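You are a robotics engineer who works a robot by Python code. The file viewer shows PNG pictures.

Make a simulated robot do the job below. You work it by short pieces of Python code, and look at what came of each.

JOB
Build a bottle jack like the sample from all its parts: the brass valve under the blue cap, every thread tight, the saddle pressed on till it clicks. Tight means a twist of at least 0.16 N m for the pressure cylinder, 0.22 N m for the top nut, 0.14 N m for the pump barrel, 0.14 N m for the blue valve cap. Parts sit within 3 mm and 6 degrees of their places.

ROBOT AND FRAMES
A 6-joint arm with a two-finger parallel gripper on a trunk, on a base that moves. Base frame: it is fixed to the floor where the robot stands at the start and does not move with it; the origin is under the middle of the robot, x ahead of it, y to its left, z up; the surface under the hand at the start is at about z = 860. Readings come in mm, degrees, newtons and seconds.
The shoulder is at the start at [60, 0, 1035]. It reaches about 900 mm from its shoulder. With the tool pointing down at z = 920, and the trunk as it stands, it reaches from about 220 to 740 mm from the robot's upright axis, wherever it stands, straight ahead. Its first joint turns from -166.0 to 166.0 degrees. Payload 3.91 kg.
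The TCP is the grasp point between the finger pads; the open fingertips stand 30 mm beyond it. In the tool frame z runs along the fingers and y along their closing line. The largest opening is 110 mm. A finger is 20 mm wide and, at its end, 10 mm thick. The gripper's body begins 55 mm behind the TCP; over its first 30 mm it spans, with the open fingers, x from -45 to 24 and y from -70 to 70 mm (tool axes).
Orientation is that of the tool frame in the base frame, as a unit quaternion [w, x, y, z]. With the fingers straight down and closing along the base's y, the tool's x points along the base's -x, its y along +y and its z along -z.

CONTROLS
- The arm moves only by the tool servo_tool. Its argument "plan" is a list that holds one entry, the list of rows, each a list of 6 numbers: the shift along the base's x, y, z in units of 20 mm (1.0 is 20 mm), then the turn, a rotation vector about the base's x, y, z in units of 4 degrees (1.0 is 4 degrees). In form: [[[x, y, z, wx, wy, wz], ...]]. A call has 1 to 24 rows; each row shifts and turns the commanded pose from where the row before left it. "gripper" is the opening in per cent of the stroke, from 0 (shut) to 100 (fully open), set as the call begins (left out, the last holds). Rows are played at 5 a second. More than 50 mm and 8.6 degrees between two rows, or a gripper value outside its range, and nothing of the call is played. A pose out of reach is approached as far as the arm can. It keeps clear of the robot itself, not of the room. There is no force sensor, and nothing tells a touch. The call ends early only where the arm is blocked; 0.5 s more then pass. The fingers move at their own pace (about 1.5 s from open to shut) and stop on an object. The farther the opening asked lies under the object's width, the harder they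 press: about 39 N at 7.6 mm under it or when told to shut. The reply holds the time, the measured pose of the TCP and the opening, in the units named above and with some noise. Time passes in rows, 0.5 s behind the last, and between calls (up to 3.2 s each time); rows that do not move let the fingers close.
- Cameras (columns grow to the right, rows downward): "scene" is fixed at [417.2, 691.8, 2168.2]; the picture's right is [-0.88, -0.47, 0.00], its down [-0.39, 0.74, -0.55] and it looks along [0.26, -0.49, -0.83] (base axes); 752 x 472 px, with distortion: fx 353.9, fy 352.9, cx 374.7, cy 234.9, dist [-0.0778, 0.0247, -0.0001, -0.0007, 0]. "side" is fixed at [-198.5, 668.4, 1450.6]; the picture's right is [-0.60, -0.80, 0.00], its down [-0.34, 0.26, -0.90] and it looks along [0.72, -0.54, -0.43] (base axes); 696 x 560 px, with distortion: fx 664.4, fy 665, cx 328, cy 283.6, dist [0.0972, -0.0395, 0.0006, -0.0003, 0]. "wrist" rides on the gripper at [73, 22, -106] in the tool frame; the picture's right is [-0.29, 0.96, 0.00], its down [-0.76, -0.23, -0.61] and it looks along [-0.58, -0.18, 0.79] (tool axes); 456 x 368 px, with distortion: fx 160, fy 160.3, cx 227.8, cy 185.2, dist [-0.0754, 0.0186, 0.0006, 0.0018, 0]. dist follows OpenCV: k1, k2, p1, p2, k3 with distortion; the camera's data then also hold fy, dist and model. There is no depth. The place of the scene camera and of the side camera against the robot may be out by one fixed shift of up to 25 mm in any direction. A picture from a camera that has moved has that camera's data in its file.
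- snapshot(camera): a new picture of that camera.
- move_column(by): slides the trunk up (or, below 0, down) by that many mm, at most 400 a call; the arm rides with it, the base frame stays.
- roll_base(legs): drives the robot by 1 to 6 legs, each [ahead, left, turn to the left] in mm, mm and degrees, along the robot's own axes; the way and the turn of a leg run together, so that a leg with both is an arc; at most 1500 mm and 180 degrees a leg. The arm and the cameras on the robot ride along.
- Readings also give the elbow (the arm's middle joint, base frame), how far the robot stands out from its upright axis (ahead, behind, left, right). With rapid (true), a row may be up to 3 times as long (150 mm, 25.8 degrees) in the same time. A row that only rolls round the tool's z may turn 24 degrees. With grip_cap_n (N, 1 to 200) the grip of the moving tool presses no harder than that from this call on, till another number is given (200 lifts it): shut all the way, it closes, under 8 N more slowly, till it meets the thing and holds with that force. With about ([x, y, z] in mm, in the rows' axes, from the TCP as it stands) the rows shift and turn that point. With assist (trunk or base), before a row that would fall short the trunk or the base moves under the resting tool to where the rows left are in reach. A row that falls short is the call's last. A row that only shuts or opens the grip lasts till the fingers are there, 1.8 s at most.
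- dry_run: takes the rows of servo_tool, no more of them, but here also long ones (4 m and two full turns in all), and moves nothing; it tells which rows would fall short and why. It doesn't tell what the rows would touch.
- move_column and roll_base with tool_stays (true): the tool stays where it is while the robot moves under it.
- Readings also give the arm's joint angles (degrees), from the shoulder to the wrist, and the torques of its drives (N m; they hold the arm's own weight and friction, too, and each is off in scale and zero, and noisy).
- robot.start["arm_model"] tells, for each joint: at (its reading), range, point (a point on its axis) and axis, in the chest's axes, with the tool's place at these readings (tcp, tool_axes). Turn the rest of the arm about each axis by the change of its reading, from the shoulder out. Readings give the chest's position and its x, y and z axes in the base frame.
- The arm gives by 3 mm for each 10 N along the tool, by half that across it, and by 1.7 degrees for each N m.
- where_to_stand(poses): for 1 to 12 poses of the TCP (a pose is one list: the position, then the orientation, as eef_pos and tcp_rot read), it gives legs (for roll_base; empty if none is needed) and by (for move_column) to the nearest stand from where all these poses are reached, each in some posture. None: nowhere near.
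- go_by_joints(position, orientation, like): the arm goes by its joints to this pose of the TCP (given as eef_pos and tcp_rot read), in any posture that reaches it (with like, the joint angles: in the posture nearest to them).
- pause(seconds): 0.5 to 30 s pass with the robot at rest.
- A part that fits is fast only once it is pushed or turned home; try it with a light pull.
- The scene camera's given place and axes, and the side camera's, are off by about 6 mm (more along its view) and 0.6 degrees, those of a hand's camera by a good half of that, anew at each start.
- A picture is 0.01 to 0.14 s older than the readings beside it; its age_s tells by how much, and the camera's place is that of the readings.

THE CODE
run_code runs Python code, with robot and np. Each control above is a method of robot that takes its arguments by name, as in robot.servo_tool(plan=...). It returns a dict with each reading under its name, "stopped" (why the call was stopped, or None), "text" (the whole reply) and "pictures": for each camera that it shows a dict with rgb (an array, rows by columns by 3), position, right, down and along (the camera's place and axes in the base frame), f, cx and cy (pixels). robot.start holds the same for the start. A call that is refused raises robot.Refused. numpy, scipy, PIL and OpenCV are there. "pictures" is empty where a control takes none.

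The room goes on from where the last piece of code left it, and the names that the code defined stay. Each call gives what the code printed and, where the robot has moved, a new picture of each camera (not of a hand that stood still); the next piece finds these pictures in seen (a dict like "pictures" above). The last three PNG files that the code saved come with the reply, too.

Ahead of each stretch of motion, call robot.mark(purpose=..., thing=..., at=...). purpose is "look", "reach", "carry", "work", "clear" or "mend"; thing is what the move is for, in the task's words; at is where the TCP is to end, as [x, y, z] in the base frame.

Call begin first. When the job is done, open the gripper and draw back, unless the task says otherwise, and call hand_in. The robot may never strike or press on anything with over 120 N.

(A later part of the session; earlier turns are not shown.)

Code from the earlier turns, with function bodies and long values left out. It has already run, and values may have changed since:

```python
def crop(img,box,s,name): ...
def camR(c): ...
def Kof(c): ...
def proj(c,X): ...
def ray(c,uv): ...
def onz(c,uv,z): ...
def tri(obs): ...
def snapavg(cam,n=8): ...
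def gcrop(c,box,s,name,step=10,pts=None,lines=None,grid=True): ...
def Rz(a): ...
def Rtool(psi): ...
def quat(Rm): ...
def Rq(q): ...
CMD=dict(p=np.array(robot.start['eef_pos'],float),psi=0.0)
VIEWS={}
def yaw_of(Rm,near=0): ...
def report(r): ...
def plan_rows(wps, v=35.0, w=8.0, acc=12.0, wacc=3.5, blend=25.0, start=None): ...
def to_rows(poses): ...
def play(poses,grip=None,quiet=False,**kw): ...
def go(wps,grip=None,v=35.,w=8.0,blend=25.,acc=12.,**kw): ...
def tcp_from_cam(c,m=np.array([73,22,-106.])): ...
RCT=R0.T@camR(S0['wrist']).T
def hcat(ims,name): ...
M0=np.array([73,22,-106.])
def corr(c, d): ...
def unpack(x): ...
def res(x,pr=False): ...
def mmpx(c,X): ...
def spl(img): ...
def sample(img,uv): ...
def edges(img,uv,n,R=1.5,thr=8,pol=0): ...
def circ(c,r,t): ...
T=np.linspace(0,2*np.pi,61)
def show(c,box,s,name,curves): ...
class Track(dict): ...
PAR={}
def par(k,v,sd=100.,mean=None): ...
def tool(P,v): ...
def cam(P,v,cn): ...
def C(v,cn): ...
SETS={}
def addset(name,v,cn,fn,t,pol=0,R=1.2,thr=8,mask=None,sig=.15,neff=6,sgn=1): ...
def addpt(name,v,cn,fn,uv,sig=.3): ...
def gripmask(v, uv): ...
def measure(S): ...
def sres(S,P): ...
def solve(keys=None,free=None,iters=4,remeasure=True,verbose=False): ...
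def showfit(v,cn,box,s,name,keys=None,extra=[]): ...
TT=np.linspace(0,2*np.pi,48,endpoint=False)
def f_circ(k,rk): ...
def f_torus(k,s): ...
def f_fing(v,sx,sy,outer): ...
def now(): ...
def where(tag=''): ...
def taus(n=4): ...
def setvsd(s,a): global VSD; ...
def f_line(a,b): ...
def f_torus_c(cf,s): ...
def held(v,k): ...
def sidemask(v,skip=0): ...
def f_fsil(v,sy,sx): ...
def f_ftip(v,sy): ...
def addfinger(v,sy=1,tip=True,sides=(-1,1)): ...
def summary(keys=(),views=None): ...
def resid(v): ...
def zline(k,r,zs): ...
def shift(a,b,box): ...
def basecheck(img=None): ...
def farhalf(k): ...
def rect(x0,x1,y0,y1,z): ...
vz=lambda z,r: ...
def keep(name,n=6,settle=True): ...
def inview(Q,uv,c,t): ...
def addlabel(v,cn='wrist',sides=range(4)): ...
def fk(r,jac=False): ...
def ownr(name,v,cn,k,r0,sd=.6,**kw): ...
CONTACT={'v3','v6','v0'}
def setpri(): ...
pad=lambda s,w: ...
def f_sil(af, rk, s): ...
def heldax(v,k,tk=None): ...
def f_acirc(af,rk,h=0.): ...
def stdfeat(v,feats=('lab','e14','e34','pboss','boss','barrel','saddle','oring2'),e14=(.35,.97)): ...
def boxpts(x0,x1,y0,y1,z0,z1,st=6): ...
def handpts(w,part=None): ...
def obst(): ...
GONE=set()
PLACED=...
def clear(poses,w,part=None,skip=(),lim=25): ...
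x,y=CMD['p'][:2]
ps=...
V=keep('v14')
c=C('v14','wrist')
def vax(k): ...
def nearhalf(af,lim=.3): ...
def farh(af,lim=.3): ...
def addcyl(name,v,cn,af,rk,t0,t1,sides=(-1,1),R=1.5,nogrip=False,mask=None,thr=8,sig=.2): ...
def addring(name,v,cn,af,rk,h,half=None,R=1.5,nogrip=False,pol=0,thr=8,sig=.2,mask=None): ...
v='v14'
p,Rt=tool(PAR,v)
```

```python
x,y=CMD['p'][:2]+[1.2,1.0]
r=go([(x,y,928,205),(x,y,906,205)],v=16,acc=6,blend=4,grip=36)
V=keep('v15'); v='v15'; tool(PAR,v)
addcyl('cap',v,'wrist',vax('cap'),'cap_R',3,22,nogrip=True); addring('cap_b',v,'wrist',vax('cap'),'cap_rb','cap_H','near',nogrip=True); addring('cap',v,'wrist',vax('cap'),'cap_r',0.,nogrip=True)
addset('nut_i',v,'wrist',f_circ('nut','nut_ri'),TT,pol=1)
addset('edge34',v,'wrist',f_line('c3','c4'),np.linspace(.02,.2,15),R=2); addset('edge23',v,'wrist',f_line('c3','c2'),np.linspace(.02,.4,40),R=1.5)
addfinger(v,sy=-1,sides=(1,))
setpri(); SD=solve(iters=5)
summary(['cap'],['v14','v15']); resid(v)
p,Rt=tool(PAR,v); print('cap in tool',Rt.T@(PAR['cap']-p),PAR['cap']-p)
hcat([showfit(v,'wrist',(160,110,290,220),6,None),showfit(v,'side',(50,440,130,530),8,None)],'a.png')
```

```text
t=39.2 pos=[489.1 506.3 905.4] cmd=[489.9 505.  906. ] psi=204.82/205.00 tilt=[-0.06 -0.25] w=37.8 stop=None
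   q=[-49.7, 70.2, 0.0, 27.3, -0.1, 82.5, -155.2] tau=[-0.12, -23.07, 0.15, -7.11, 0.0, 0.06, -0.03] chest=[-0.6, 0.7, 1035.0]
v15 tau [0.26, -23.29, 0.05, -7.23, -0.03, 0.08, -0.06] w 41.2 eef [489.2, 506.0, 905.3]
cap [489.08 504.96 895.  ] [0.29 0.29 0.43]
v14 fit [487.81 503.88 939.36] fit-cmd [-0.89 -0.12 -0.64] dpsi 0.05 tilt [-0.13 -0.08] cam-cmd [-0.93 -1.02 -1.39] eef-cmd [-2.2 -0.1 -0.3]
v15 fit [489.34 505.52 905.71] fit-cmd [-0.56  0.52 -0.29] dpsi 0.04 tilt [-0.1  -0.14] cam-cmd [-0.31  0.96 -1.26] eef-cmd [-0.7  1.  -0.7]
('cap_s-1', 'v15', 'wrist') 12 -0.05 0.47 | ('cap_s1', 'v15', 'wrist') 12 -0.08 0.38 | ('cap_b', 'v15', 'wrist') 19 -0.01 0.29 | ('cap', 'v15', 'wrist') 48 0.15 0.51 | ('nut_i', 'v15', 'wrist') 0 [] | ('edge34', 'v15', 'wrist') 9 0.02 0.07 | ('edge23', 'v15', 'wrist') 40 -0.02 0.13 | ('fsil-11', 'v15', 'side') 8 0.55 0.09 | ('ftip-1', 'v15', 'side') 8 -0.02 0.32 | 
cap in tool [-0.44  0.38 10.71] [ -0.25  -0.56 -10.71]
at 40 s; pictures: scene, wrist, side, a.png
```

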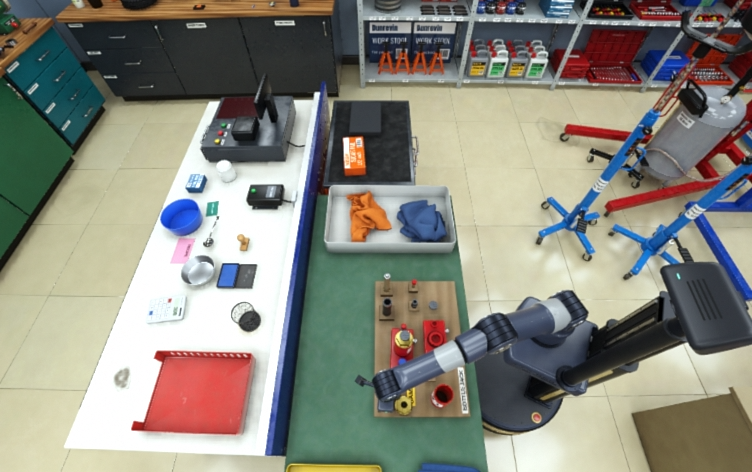

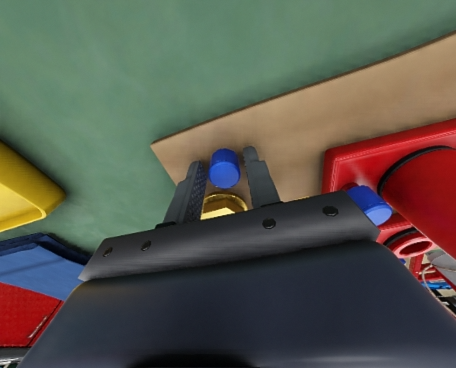

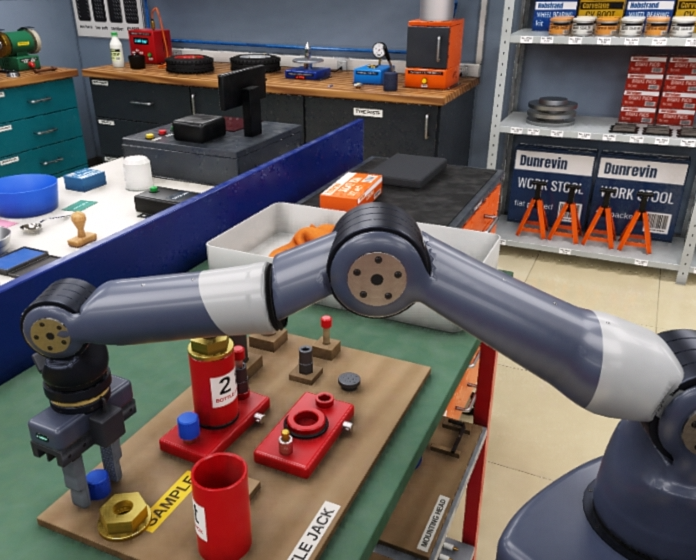

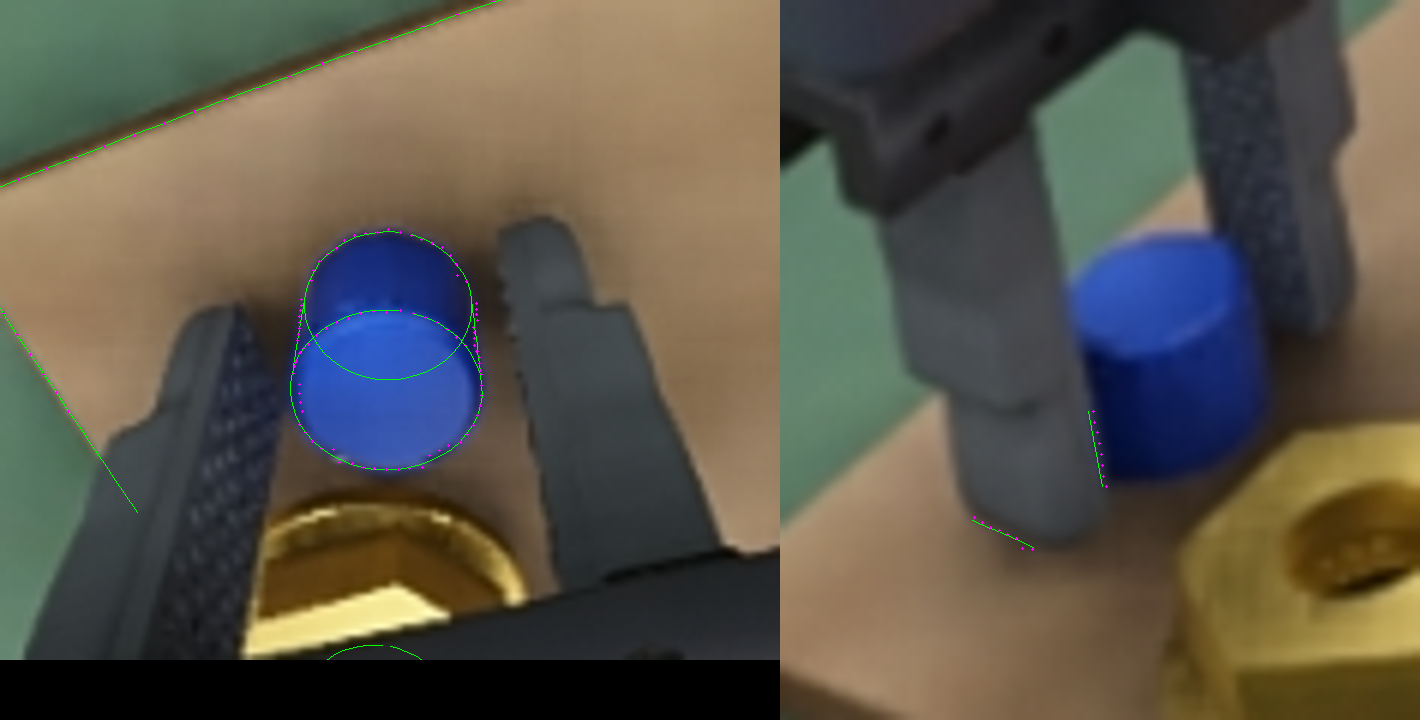

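```python
for k in [k for k in SETS if k[1]=='v15' and k[0][0]=='f']: SETS.pop(k)
p0=CMD['p']+[-.25,-.3,0]
r=play([(*p0,205)]*4,grip=0,grip_cap_n=12)
assert 23<r['gripper_width']<28
GONE.add('cap')
x,y=p0[:2]
ps=plan_rows([(x,y,945,205),(440,440,1005,205),(392,330,1005,205),(392.3,298.7,990,205),(392.3,298.7,962,205)],blend=30)
print(len(ps)); cl=clear(ps,27,part=(13.3,10,36))
```

```text
t=41.7 pos=[489.4 505.1 905.4] cmd=[489.65 504.7  906.  ] psi=204.96/205.00 tilt=[-0.09 -0.14] w=25.9 stop=None
   q=[-49.6, 70.2, 0.0, 27.6, 0.1, 82.3, -155.3] tau=[0.04, -23.67, -0.01, -6.99, -0.01, 0.05, -0.02] chest=[-0.7, 0.7, 1035.0]
11
clearance {('fing', 'nut'): (19.7, [489.0, 504.0, 926.0, 205.0]), ('part', 'nut'): (20.0, [488.0, 503.0, 933.0, 205.0]), ('part', 'valve'): (9.4, [392.0, 299.0, 962.0, 205.0]), ('fing', 'valve'): (14.3, [392.0, 299.0, 962.0, 205.0]), ('part', 'port'): (16.9, [392.0, 299.0, 962.0, 205.0]), ('cam', 'sample_top'): (22.2, [392.0, 299.0, 962.0, 205.0]), ('fing', 'port'): (23.0, [392.0, 299.0, 962.0, 205.0])}
at 42 s; pictures: scene, wrist, side
```

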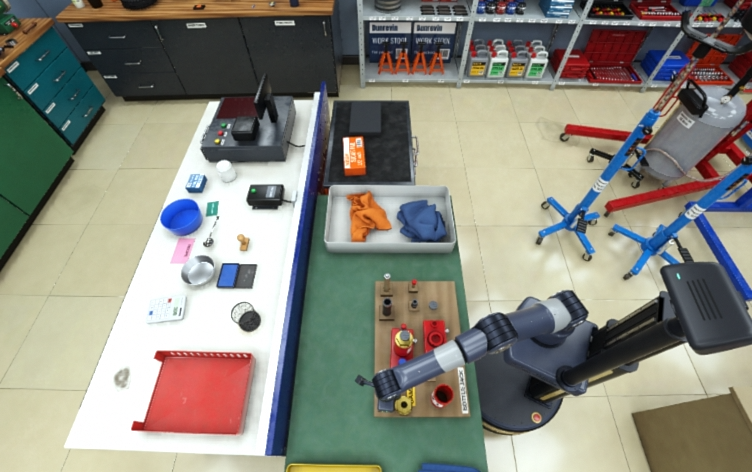

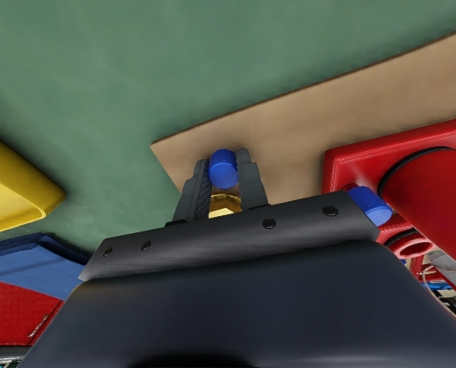

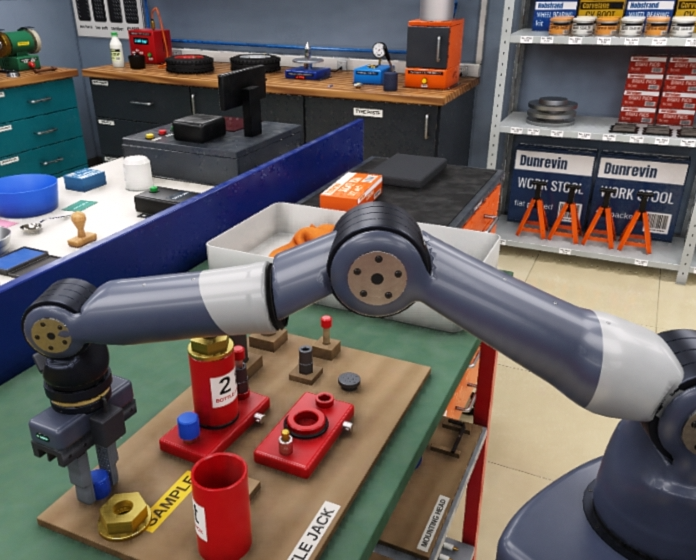

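```python
robot.mark(purpose='carry',thing='blue valve cap',at=[392.3,298.7,941])
r=play(ps)
V=keep('v16'); v='v16'
hcat([gcrop(V['wrist'],(130,70,330,220),5,None,grid=False),gcrop(V['side'],(250,380,320,470),9,None,grid=False)],'a.png')
```

```text
t=44.4 pos=[390.6 297.4 961.7] cmd=[392.3 298.7 962. ] psi=204.96/205.00 tilt=[-0.09 -0.14] w=25.9 stop=None
   q=[-41.9, 31.9, 0.0, 87.7, 0.1, 60.5, -163.1] tau=[-0.43, -13.84, -0.11, -6.12, -0.12, -0.02, 0.04] chest=[-0.4, 0.7, 1035.2]
v16 tau [-0.15, -14.33, 0.22, -6.01, -0.06, 0.07, -0.03] w 25.9 eef [390.7, 297.6, 961.9]
at 45 s; pictures: scene, wrist, side, a.png
```

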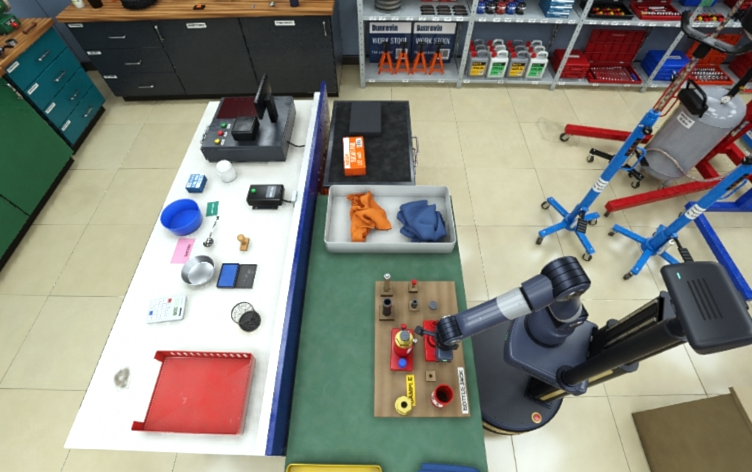

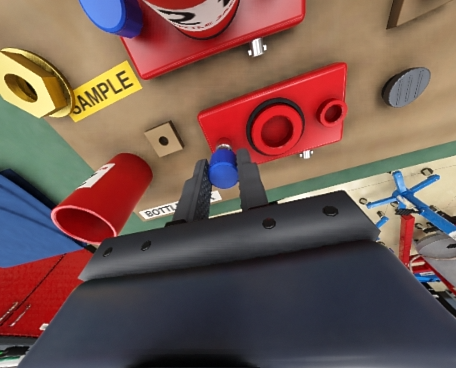

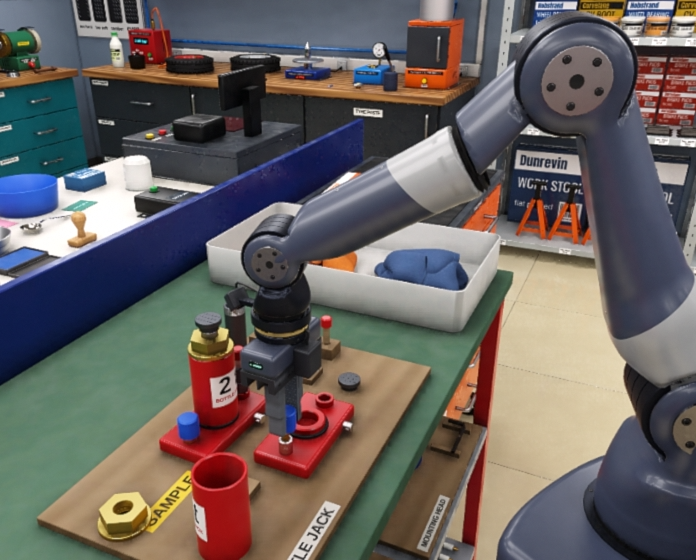

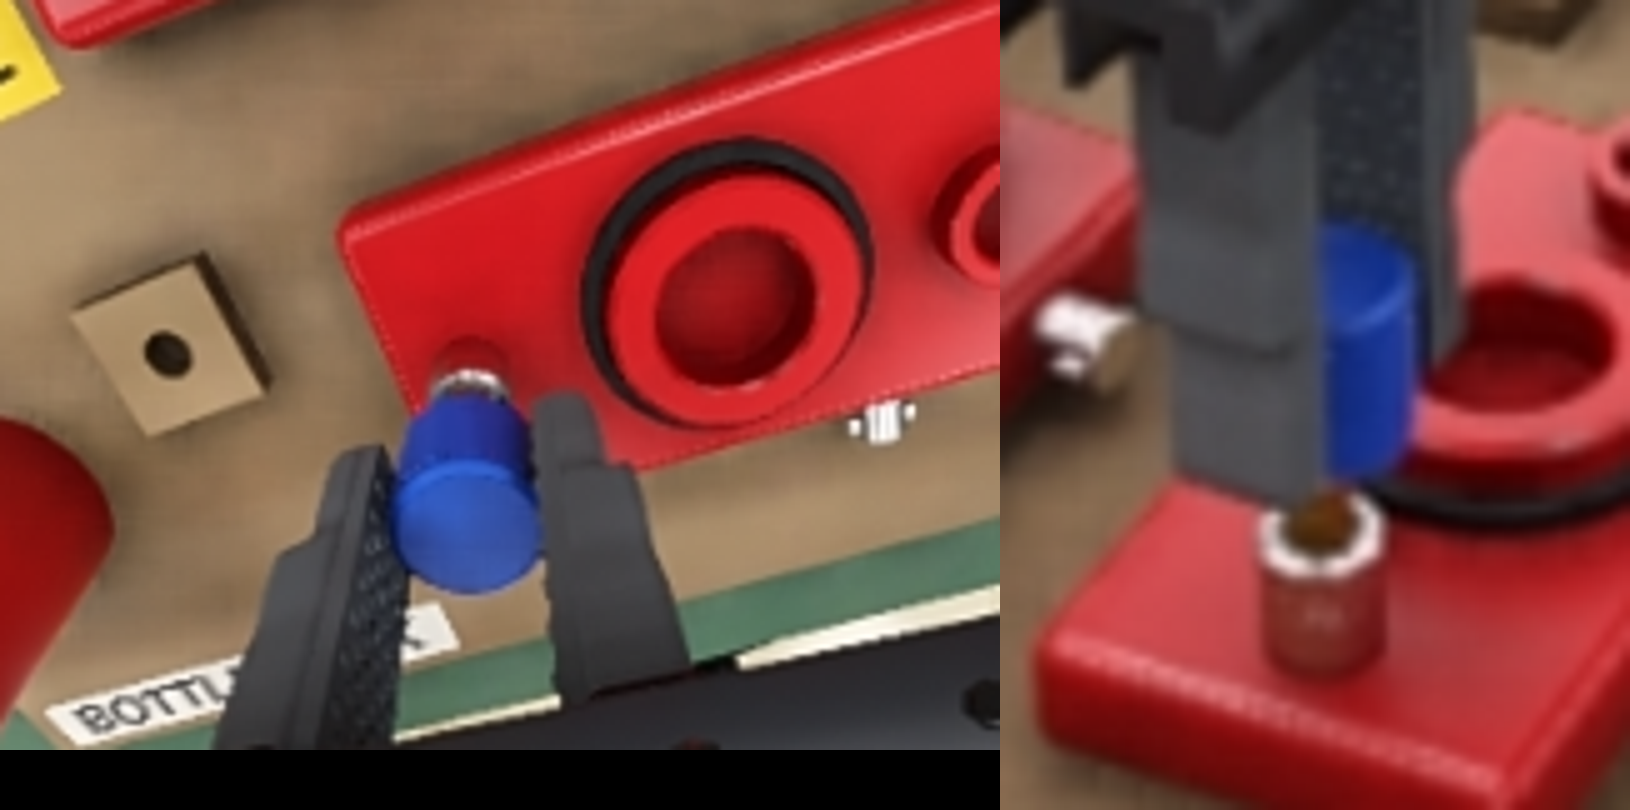

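```python
v='v16'; stdfeat(v,('lab','pboss','boss','saddle','oring2'))
addset('nut_i',v,'wrist',f_circ('nut','nut_ri'),TT,pol=1,R=2,sig=.25); addset('res_i',v,'wrist',f_circ('res','res_ri'),TT,pol=1,R=2,sig=.4)
par('vhole',[382.8,370.3,882],3); par('vhole_r',5.5,1)
for vv in('v11','v16'): addset('vhole',vv,'wrist',f_circ('vhole','vhole_r'),TT,pol=1,R=2)
Yc=onz(C(v,'wrist'),[(127.5,60),(142,88),(73,121),(62,96)],PAR['zb'][0])
par('h_cap',[0,0,10.7],[1.5,.4,1]); ax=heldax(v,'h_cap')
addcyl('hcap',v,'wrist',ax,'cap_R',10,22,nogrip=True,R=1); addring('hcap_b',v,'wrist',ax,'cap_rb','cap_H','near',nogrip=True); addring('hcap',v,'wrist',ax,'cap_r',0.,nogrip=True)
rt=lambda Q,uv,c,t:uv[:,0]>287.5
addcyl('hcap',v,'side',ax,'cap_R',3,22,mask=rt); addring('hcap_b',v,'side',ax,'cap_rb','cap_H','near',mask=rt); addring('hcap',v,'side',ax,'cap_r',0.,mask=rt)
addfinger(v,sy=-1)
setpri(); SD=solve(iters=6)
summary(['port','boss','oring2','pboss','h_cap','wrist','dm','vhole'],['v11','v14','v16']); resid(v)
a,u=ax(PAR); print('cap bottom-port',a+25*u-PAR['port'])
showfit(v,'wrist',(0,0,456,260),3,'a.png'); hcat([showfit(v,'wrist',(190,125,260,195),10,None,extra=[circ(PAR['port'],9,T),circ(PAR['port']-[0,0,19],9,T)]),showfit(v,'side',(255,390,315,465),10,None,extra=[circ(PAR['port'],9,T)])],'b.png')
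```

```text
port [391.83 298.84 909.21] [0.19 0.18 0.4 ]
boss [417.9  248.49 901.24] [0.19 0.19 0.41]
oring2 [418.6  248.4  892.82] [0.19 0.19 0.42]
pboss [444.79 197.75 899.78] [0.21 0.2  0.4 ]
h_cap [-0.38 -0.07  9.88] [0.11 0.11 0.25]
wrist [ 3.09 -1.85  6.92  0.05 -0.43  0.11] [0.22 0.29 0.33 0.05 0.04 0.05]
dm [0.05 0.04 0.04] [0.18 0.18 0.3 ]
vhole [382.96 370.45 880.24] [0.21 0.24 0.47]
v11 fit [391.33 298.7  968.86] fit-cmd [-0.67  0.2  -0.14] dpsi -0.09 tilt [0.29 0.03] cam-cmd [-1.03  0.49 -0.52] eef-cmd [-0.9  0.4  1.2]
v14 fit [487.78 503.91 939.43] fit-cmd [-0.92 -0.09 -0.57] dpsi 0.04 tilt [-0.11 -0.02] cam-cmd [-0.93 -1.02 -1.39] eef-cmd [-2.2 -0.1 -0.3]
v16 fit [391.26 298.14 961.5 ] fit-cmd [-1.04 -0.56 -0.5 ] dpsi -0.04 tilt [0.07 0.08] cam-cmd [-0.88 -0.52 -1.22] eef-cmd [-1.6 -1.1 -0.1]
('lab0', 'v16', 'wrist') 12 -0.08 0.06 | ('lab1', 'v16', 'wrist') 14 0.17 0.36 | ('lab2', 'v16', 'wrist') 12 -0.00 0.08 | ('lab3', 'v16', 'wrist') 12 -0.01 0.37 | ('pboss_i', 'v16', 'wrist') 24 0.60 0.57 | ('boss_i', 'v16', 'wrist') 29 0.47 0.35 | ('saddle', 'v16', 'wrist') 48 -0.11 0.27 | ('oring_o', 'v16', 'wrist') 19 0.24 0.18 | ('nut_i', 'v16', 'wrist') 48 -0.17 0.15 | ('res_i', 'v16', 'wrist') 35 -0.07 0.51 | ('vhole', 'v16', 'wrist') 48 -0.03 0.07 | ('hcap_s-1', 'v16', 'wrist') 12 0.08 0.37 | ('hcap_s1', 'v16', 'wrist') 4 0.22 0.26 | ('hcap_b', 'v16', 'wrist') 18 -0.06 0.45 | ('hcap', 'v16', 'wrist') 44 0.22 0.47 | ('hcap_s-1', 'v16', 'side') 12 0.07 0.32 | ('hcap_s1', 'v16', 'side') 0 [] | ('hcap_b', 'v16', 'side') 8 0.02 0.30 | ('hcap', 'v16', 'side') 19 -0.08 0.26 | ('fsil-1-1', 'v16', 'side') 8 0.18 0.22 | ('fsil-11', 'v16', 'side') 8 -0.18 0.05 | ('ftip-1', 'v16', 'side') 8 -0.00 0.05 | 
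cap bottom-port [-0.9  -0.75 17.41]
at 45 s; pictures: a.png, b.png
```

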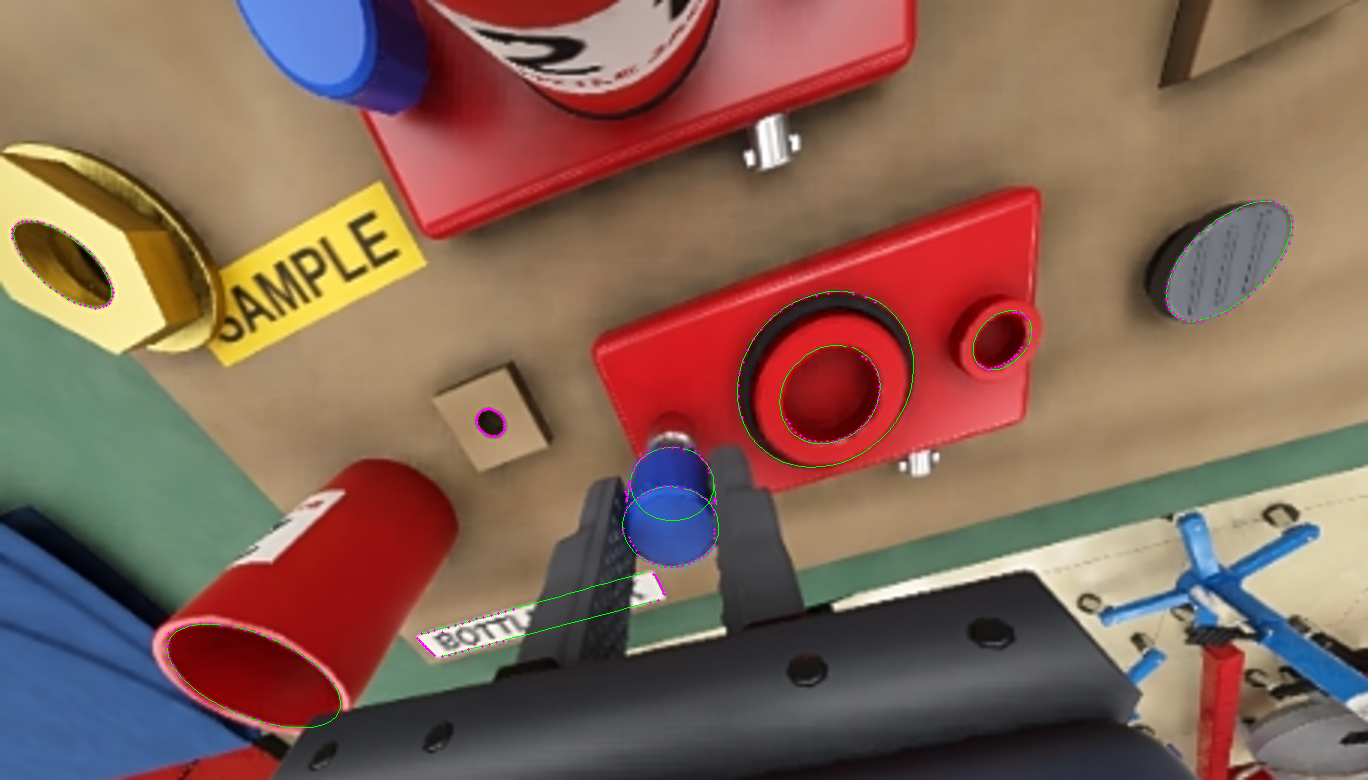

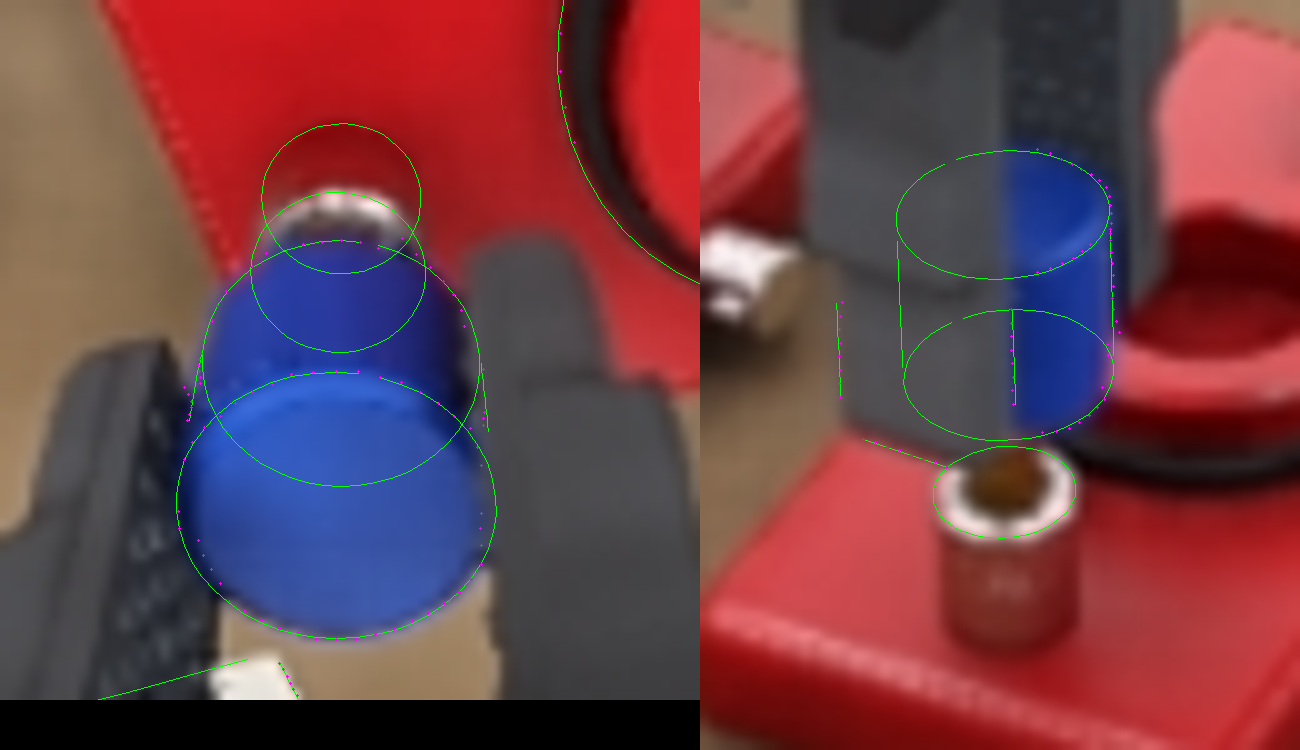

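```python
FREE=[VIEWS[v]['r'] for v in('v0','v1','v2','v5','v7','v8','v9','v11','v12','v14','v15','v16')]
def gfe(r):
    q=np.radians(r['joint angles']); return np.array([np.sin(q[1]),np.sin(q[1]+q[3]),1])
A=np.array([gfe(r) for r in FREE]); TA=np.array([r['joint torques'] for r in FREE])
G2=np.linalg.lstsq(A,TA[:,1],rcond=None)[0]; G4=np.linalg.lstsq(A[:,1:],TA[:,3],rcond=None)[0]; TM=TA.mean(0)
print(G2,G4,TM,(A@G2-TA[:,1]).std(),(A[:,1:]@G4-TA[:,3]).std(),TA.std(0))
def force(r,tau=None,z=35):
    tau=np.array(r['joint torques'] if tau is None else tau,float); g=TM.copy(); g[1]=gfe(r)@G2; g[3]=gfe(r)[1:]@G4
    J=fk(r,True); Jv=J[:,:3]+np.cross(J[:,3:],[0,0,-z/1000]); d=tau-g
    sd=np.array([.25,.4,1e3,.3,.06,.07,.03]); M=np.c_[Jv,J[:,5]]
    w=-np.linalg.lstsq(M/sd[:,None],d/sd,rcond=None)[0]
    return w   # force on the hand (N) and twist about z (N m)
def rep2(r,z=35): print('   F,Tz',force(r,z=z))
x,y=CMD['p'][:2]+[.85,.7]
r=go([(x,y,952,205),(x,y,941.3,205)],v=6,acc=3,blend=3)
rep2(r); where()
V=keep('v17',settle=False)
hcat([gcrop(V['wrist'],(190,125,260,195),10,None,grid=False),gcrop(V['side'],(255,390,315,465),10,None,grid=False)],'a.png')
```

```text
[-19.24 -11.77   6.32] [-10.7    3.35] [ -0.12 -15.01   0.08  -6.3   -0.02   0.07  -0.03] 0.29682090115161197 0.22710657044418492 [0.27 4.42 0.1  0.7  0.04 0.06 0.03]
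t=46.1 pos=[393.  299.3 944.1] cmd=[393.15 299.4  941.3 ] psi=204.96/205.00 tilt=[-0.09 -0.14] w=25.9 stop=None
   q=[-41.9, 34.0, 0.0, 88.3, 0.0, 57.8, -163.0] tau=[-1.18, -11.98, 0.16, -5.17, 0.08, -0.26, 0.03] chest=[-0.6, 0.4, 1035.4]
   F,Tz [-0.52 -1.6   5.24  0.04]
 true [392.7  298.27 942.84] err [-0.45 -1.13  1.54] psi 205.00 tilt [-0.2  -0.13]
v17 tau [-1.18, -11.98, 0.16, -5.17, 0.08, -0.26, 0.03] w 25.9 eef [393.0, 299.3, 944.1]
at 46 s; pictures: scene, wrist, side, a.png
```

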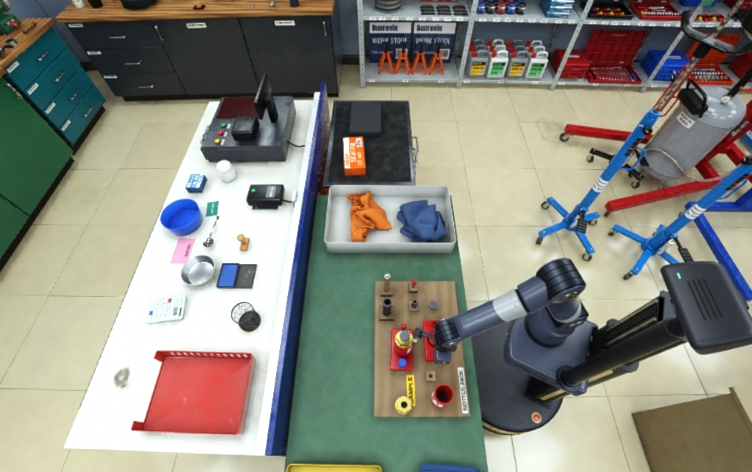

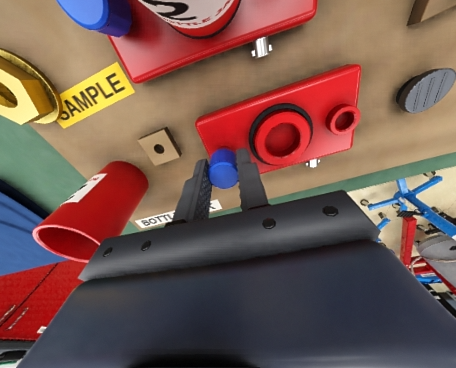

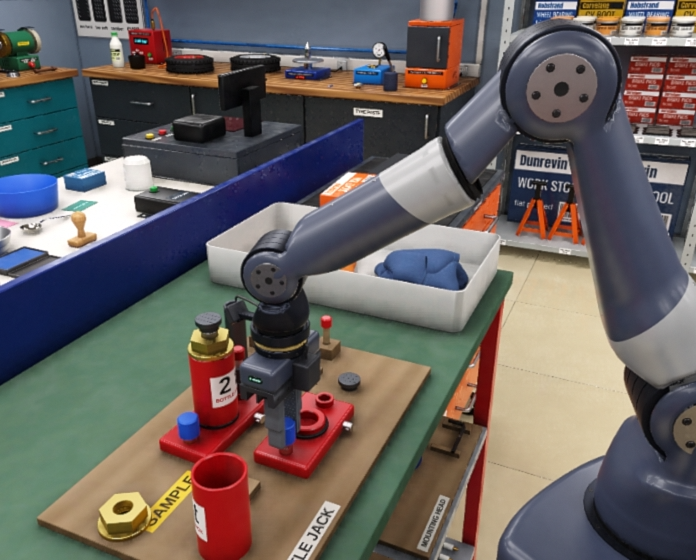

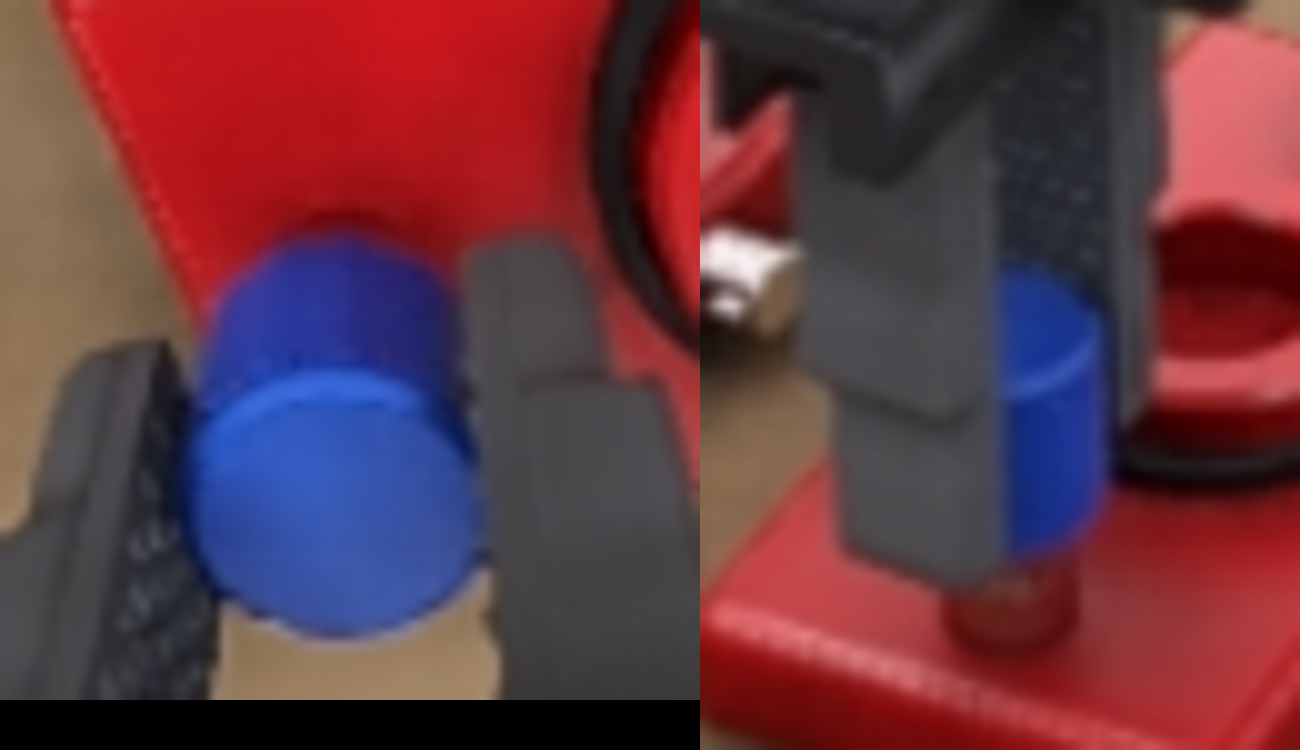

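```python
def portview(v,side=True):
    stdfeat(v,('lab','pboss','boss','saddle','oring2'))
    addset('nut_i',v,'wrist',f_circ('nut','nut_ri'),TT,pol=1,R=2,sig=.25,mask=inview)
    addset('vhole',v,'wrist',f_circ('vhole','vhole_r'),TT,pol=1,R=2)
def local(v,extra=(),iters=5):
    global SD
    setpri(); SD=solve([k for k in SETS if k[1]==v],free={'pose_'+v,*extra}|{k for k in PAR if k.startswith('r_') and f'_{v}_' in k},iters=iters)
CONTACT.add('v17'); v='v17'; portview(v)
par('h_cap17',PAR['h_cap'],[1,.4,1]); ax=heldax(v,'h_cap17')
addcyl('hcap',v,'wrist',ax,'cap_R',10,22,nogrip=True,R=1); addring('hcap_b',v,'wrist',ax,'cap_rb','cap_H','near',nogrip=True); addring('hcap',v,'wrist',ax,'cap_r',0.,nogrip=True)
rt=lambda Q,uv,c,t:uv[:,0]>287
addcyl('hcap',v,'side',ax,'cap_R',3,22,mask=rt); addring('hcap_b',v,'side',ax,'cap_rb','cap_H','near',mask=rt); addring('hcap',v,'side',ax,'cap_r',0.,mask=rt)
addfinger(v,sy=-1)
local(v,['h_cap17']); summary(['h_cap17'],[v]); resid(v)
a,u=ax(PAR); print('cap top',a,'bottom-port',a+25*u-PAR['port'])
hcat([showfit(v,'wrist',(190,125,260,195),10,None,extra=[circ(PAR['port'],9,T),circ(PAR['port']-[0,0,19],9,T)]),showfit(v,'side',(255,390,315,465),10,None,extra=[circ(PAR['port'],9,T)])],'b.png')
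```

```text
h_cap17 [-0.46 -0.08 10.09] [0.08 0.07 0.12]
v17 fit [392.93 299.1  942.73] fit-cmd [-0.22 -0.3   1.43] dpsi -0.04 tilt [0.03 0.05] cam-cmd [-0.39 -1.15  1.49] eef-cmd [-0.15 -0.1   2.8 ]
('lab0', 'v17', 'wrist') 12 -0.10 0.03 | ('lab1', 'v17', 'wrist') 14 0.08 0.08 | ('lab2', 'v17', 'wrist') 5 -0.14 0.02 | ('lab3', 'v17', 'wrist') 0 [] | ('pboss_i', 'v17', 'wrist') 28 0.36 0.85 | ('boss_i', 'v17', 'wrist') 30 0.41 0.39 | ('saddle', 'v17', 'wrist') 43 -0.16 0.55 | ('oring_o', 'v17', 'wrist') 19 0.26 0.20 | ('nut_i', 'v17', 'wrist') 21 -0.13 0.09 | ('vhole', 'v17', 'wrist') 48 -0.03 0.08 | ('hcap_s-1', 'v17', 'wrist') 12 0.03 0.32 | ('hcap_s1', 'v17', 'wrist') 6 0.19 0.25 | ('hcap_b', 'v17', 'wrist') 19 -0.09 0.33 | ('hcap', 'v17', 'wrist') 43 0.20 0.49 | ('hcap_s-1', 'v17', 'side') 12 0.31 0.17 | ('hcap_s1', 'v17', 'side') 0 [] | ('hcap_b', 'v17', 'side') 8 0.07 0.06 | ('hcap', 'v17', 'side') 20 0.05 0.23 | ('fsil-1-1', 'v17', 'side') 8 0.16 0.09 | ('fsil-11', 'v17', 'side') 8 0.00 0.06 | ('ftip-1', 'v17', 'side') 8 0.18 0.09 | 
cap top [392.48 298.98 932.64] bottom-port [ 0.67  0.16 -1.57]
at 46 s; pictures: b.png
```

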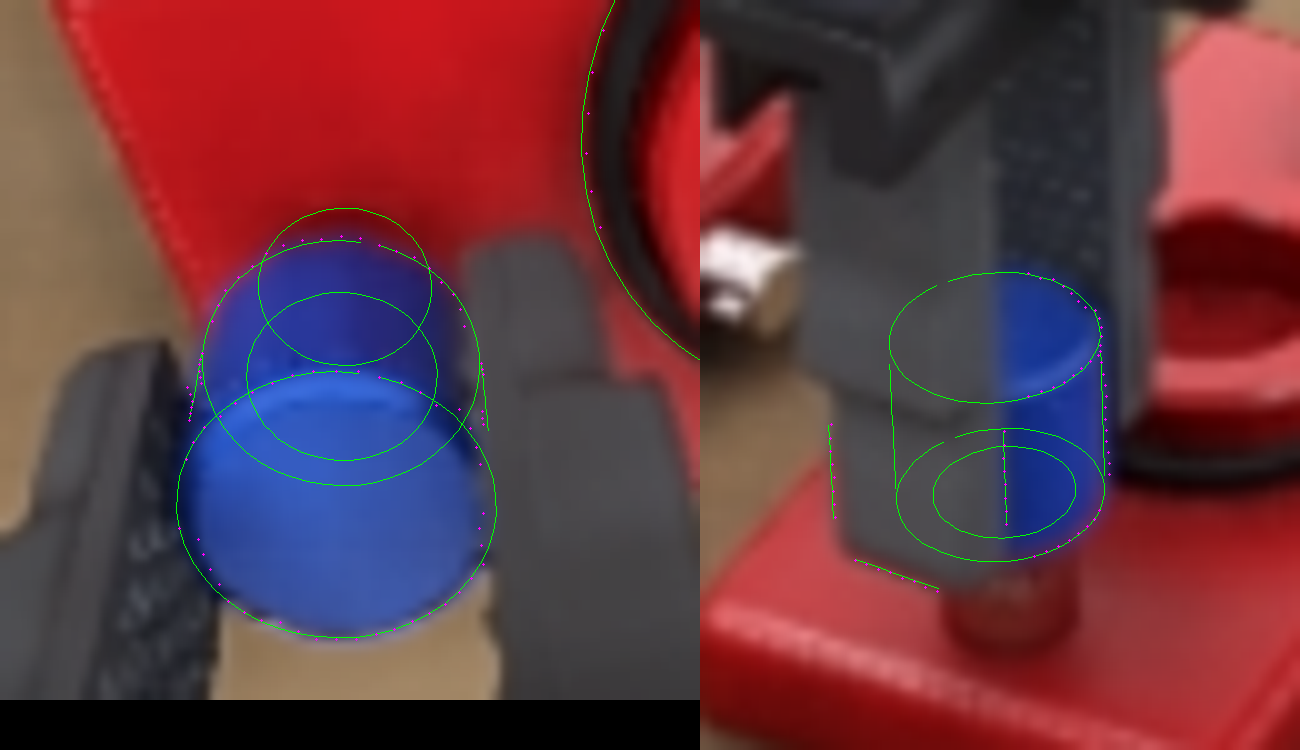

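```python
def screw_poses(axis_xy,h,dpsi,dz,w=8.4,na=2,ease_xy=3):
    Tn=abs(dpsi)/w; n=max(1,int(np.ceil(Tn+na-1)))
    while True:
        k=np.arange(n); sp=np.minimum(1,np.minimum((k+1)/na,(n-k)/na))
        if sp.sum()>=Tn-1e-9: break
        n+=1
    s=np.cumsum(sp)/sp.sum(); psi=CMD['psi']+dpsi*s; z=CMD['p'][2]+dz*s
    xy=np.array([np.array(axis_xy)-(Rtool(a)@np.r_[h[:2],0])[:2] for a in psi])
    e0=CMD['p'][:2]-(np.array(axis_xy)-(Rtool(CMD['psi'])@np.r_[h[:2],0])[:2])
    xy+=e0*np.clip(1-(np.arange(n)+1)/min(ease_xy,n),0,1)[:,None]
    return np.c_[xy,z,psi]
hC=np.array([-.42,-.05]); AX=CMD['p'][:2]+(Rtool(205)@np.r_[hC,0])[:2]+[-.55,-.3]; print(AX)
ps=screw_poses(AX,hC,-130,-1.8); clear(ps,26,skip=('port','valve'))
robot.mark(purpose='work',thing='blue valve cap',at=[392.3,299,935.5])
r=play(ps); rep2(r); where()
V=keep('v18',settle=False); basecheck(V['side']['rgb'])
hcat([gcrop(V['wrist'],(190,125,260,195),10,None,grid=False),gcrop(V['side'],(255,390,315,465),10,None,grid=False)],'a.png')
```

```text
[392.2  298.97]
clearance {('fing', 'boss'): (11.2, [393.0, 299.0, 941.0, 182.0]), ('fing', 'oring'): (14.4, [392.0, 299.0, 940.0, 75.0]), ('cam', 'sample_nut'): (15.5, [393.0, 299.0, 941.0, 204.0]), ('cam', 'sample_top'): (8.9, [393.0, 299.0, 941.0, 205.0])}
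t=49.9 pos=[392.8 298.3 940.6] cmd=[392.04 298.58 939.5 ] psi=75.05/75.00 tilt=[-0.09 -0.07] w=25.9 stop=None
   q=[-42.0, 34.2, 0.0, 88.7, 0.0, 57.3, -33.1] tau=[-1.5, -14.73, 0.14, -6.51, 0.38, -0.05, 0.04] chest=[-0.3, 0.5, 1035.2]
   F,Tz [ 0.98 -1.99 -1.27  0.06]
 true [391.95 299.03 938.82] err [-0.09  0.46 -0.68] psi 75.15 tilt [-0.04 -0.18]
v18 tau [-1.5, -14.73, 0.14, -6.51, 0.38, -0.05, 0.04] w 25.9 eef [392.8, 298.3, 940.6]
{'port': (-13.49, 13.39), 'corner1': (-0.21, -0.03), 'corner2': (-0.3, 0.1), 'knob': (-0.0, -0.03), 'corner3': (-0.02, -0.03), 'scap': (-0.04, -0.03), 'saddle': (-0.02, -0.02)}
at 50 s; pictures: scene, wrist, side, a.png
```

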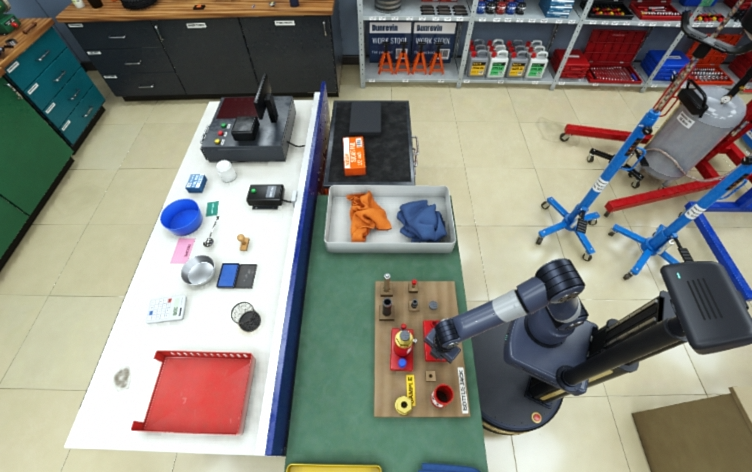

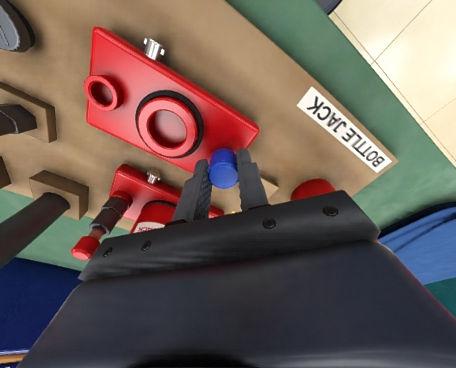

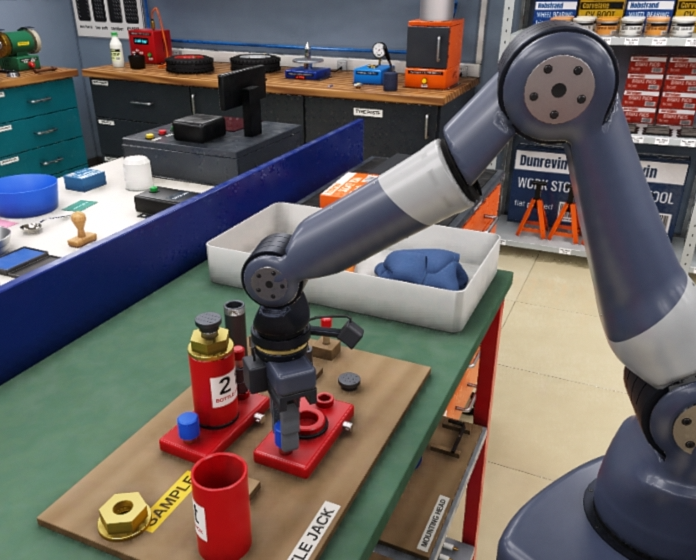

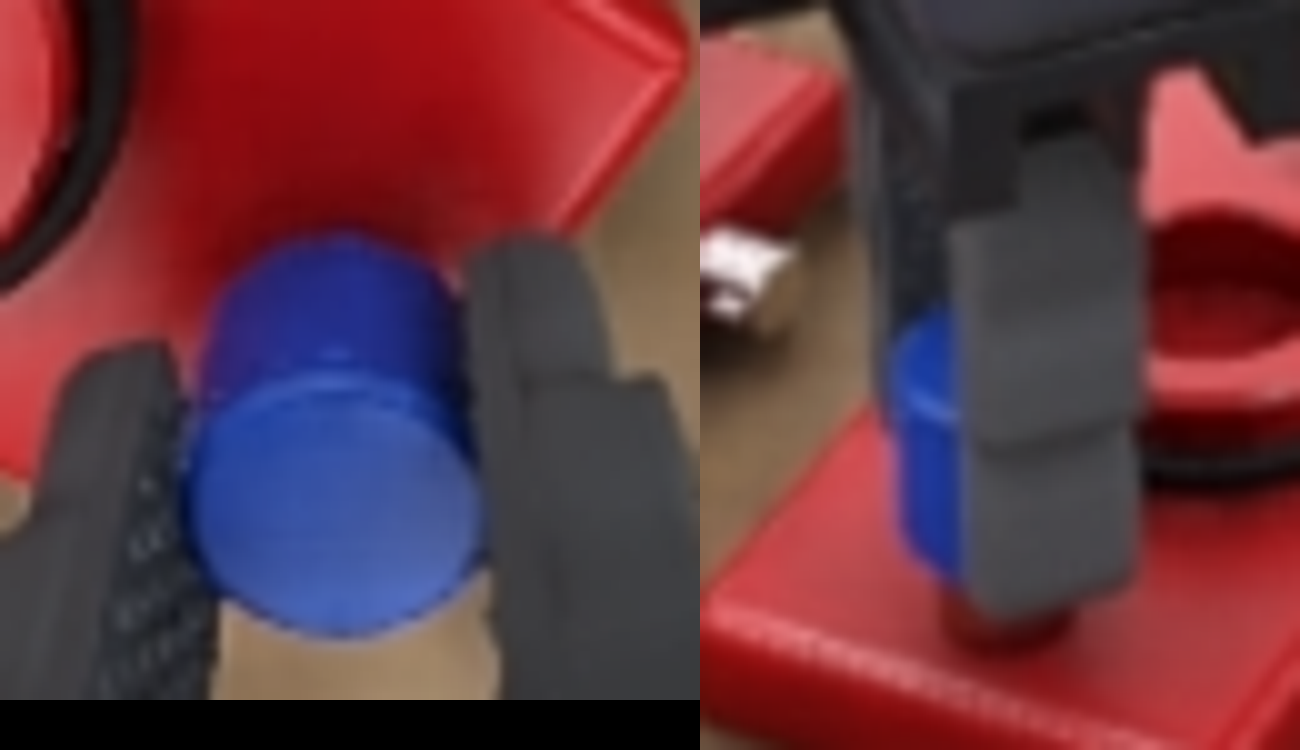

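```python
def capview(v):
    CONTACT.add(v); stdfeat(v,('lab','pboss','boss','saddle','oring2','e14','e34'),e14=(.55,.97))
    addset('vhole',v,'wrist',f_circ('vhole','vhole_r'),TT,pol=1,R=2,mask=inview)
    addset('nut_i',v,'wrist',f_circ('nut','nut_ri'),TT,pol=1,R=2,sig=.25,mask=inview)
    k='h_cap'+v; par(k,PAR['h_cap'],[1,.4,1.5]); ax=heldax(v,k)
    addcyl('hcap',v,'wrist',ax,'cap_R',10,22,nogrip=True,R=1); addring('hcap_b',v,'wrist',ax,'cap_rb','cap_H','near',nogrip=True); addring('hcap',v,'wrist',ax,'cap_r',0.,nogrip=True)
    p,Rt=tool(PAR,v); sy=int(np.sign((C(v,'side')['position']-p)@Rt[:,1])); addfinger(v,sy=sy)
    local(v,[k]); summary([k],[v]); a,u=ax(PAR); print('cap top',a,'axis-port',(a+20*u-PAR['port'])[:2])
capview('v18'); resid('v18')
hcat([showfit('v18','wrist',(50,20,410,220),3,None),showfit('v18','side',(255,390,315,465),8,None)],'a.png')
```

```text
h_capv18 [-0.69 -0.41 10.8 ] [0.26 0.13 0.48]
v18 fit [392.12 298.7  938.77] fit-cmd [ 0.08  0.13 -0.73] dpsi 0.20 tilt [ 0.02 -0.14] cam-cmd [-0.14  0.42 -0.73] eef-cmd [ 0.76 -0.28  1.1 ]
cap top [392.69 299.24 927.97] axis-port [0.87 0.35]
('lab0', 'v18', 'wrist') 12 -0.02 0.04 | ('lab1', 'v18', 'wrist') 30 -0.04 0.05 | ('lab2', 'v18', 'wrist') 12 -0.00 0.05 | ('lab3', 'v18', 'wrist') 30 0.05 0.04 | ('edge14', 'v18', 'wrist') 40 0.07 0.06 | ('edge34', 'v18', 'wrist') 11 -0.01 0.04 | ('pboss_i', 'v18', 'wrist') 29 -0.11 0.11 | ('boss_i', 'v18', 'wrist') 29 -0.15 0.50 | ('saddle', 'v18', 'wrist') 14 -0.08 0.39 | ('oring_o', 'v18', 'wrist') 19 0.27 0.28 | ('vhole', 'v18', 'wrist') 0 [] | ('nut_i', 'v18', 'wrist') 0 [] | ('hcap_s-1', 'v18', 'wrist') 12 -0.15 0.28 | ('hcap_s1', 'v18', 'wrist') 5 0.86 0.10 | ('hcap_b', 'v18', 'wrist') 20 -0.22 0.31 | ('hcap', 'v18', 'wrist') 47 0.19 0.61 | ('fsil1-1',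 'v18', 'side') 8 -0.19 0.10 | ('fsil11', 'v18', 'side') 8 0.40 0.09 | ('ftip1', 'v18', 'side') 8 -0.07 0.21 |
at 50 s; pictures: a.png
```

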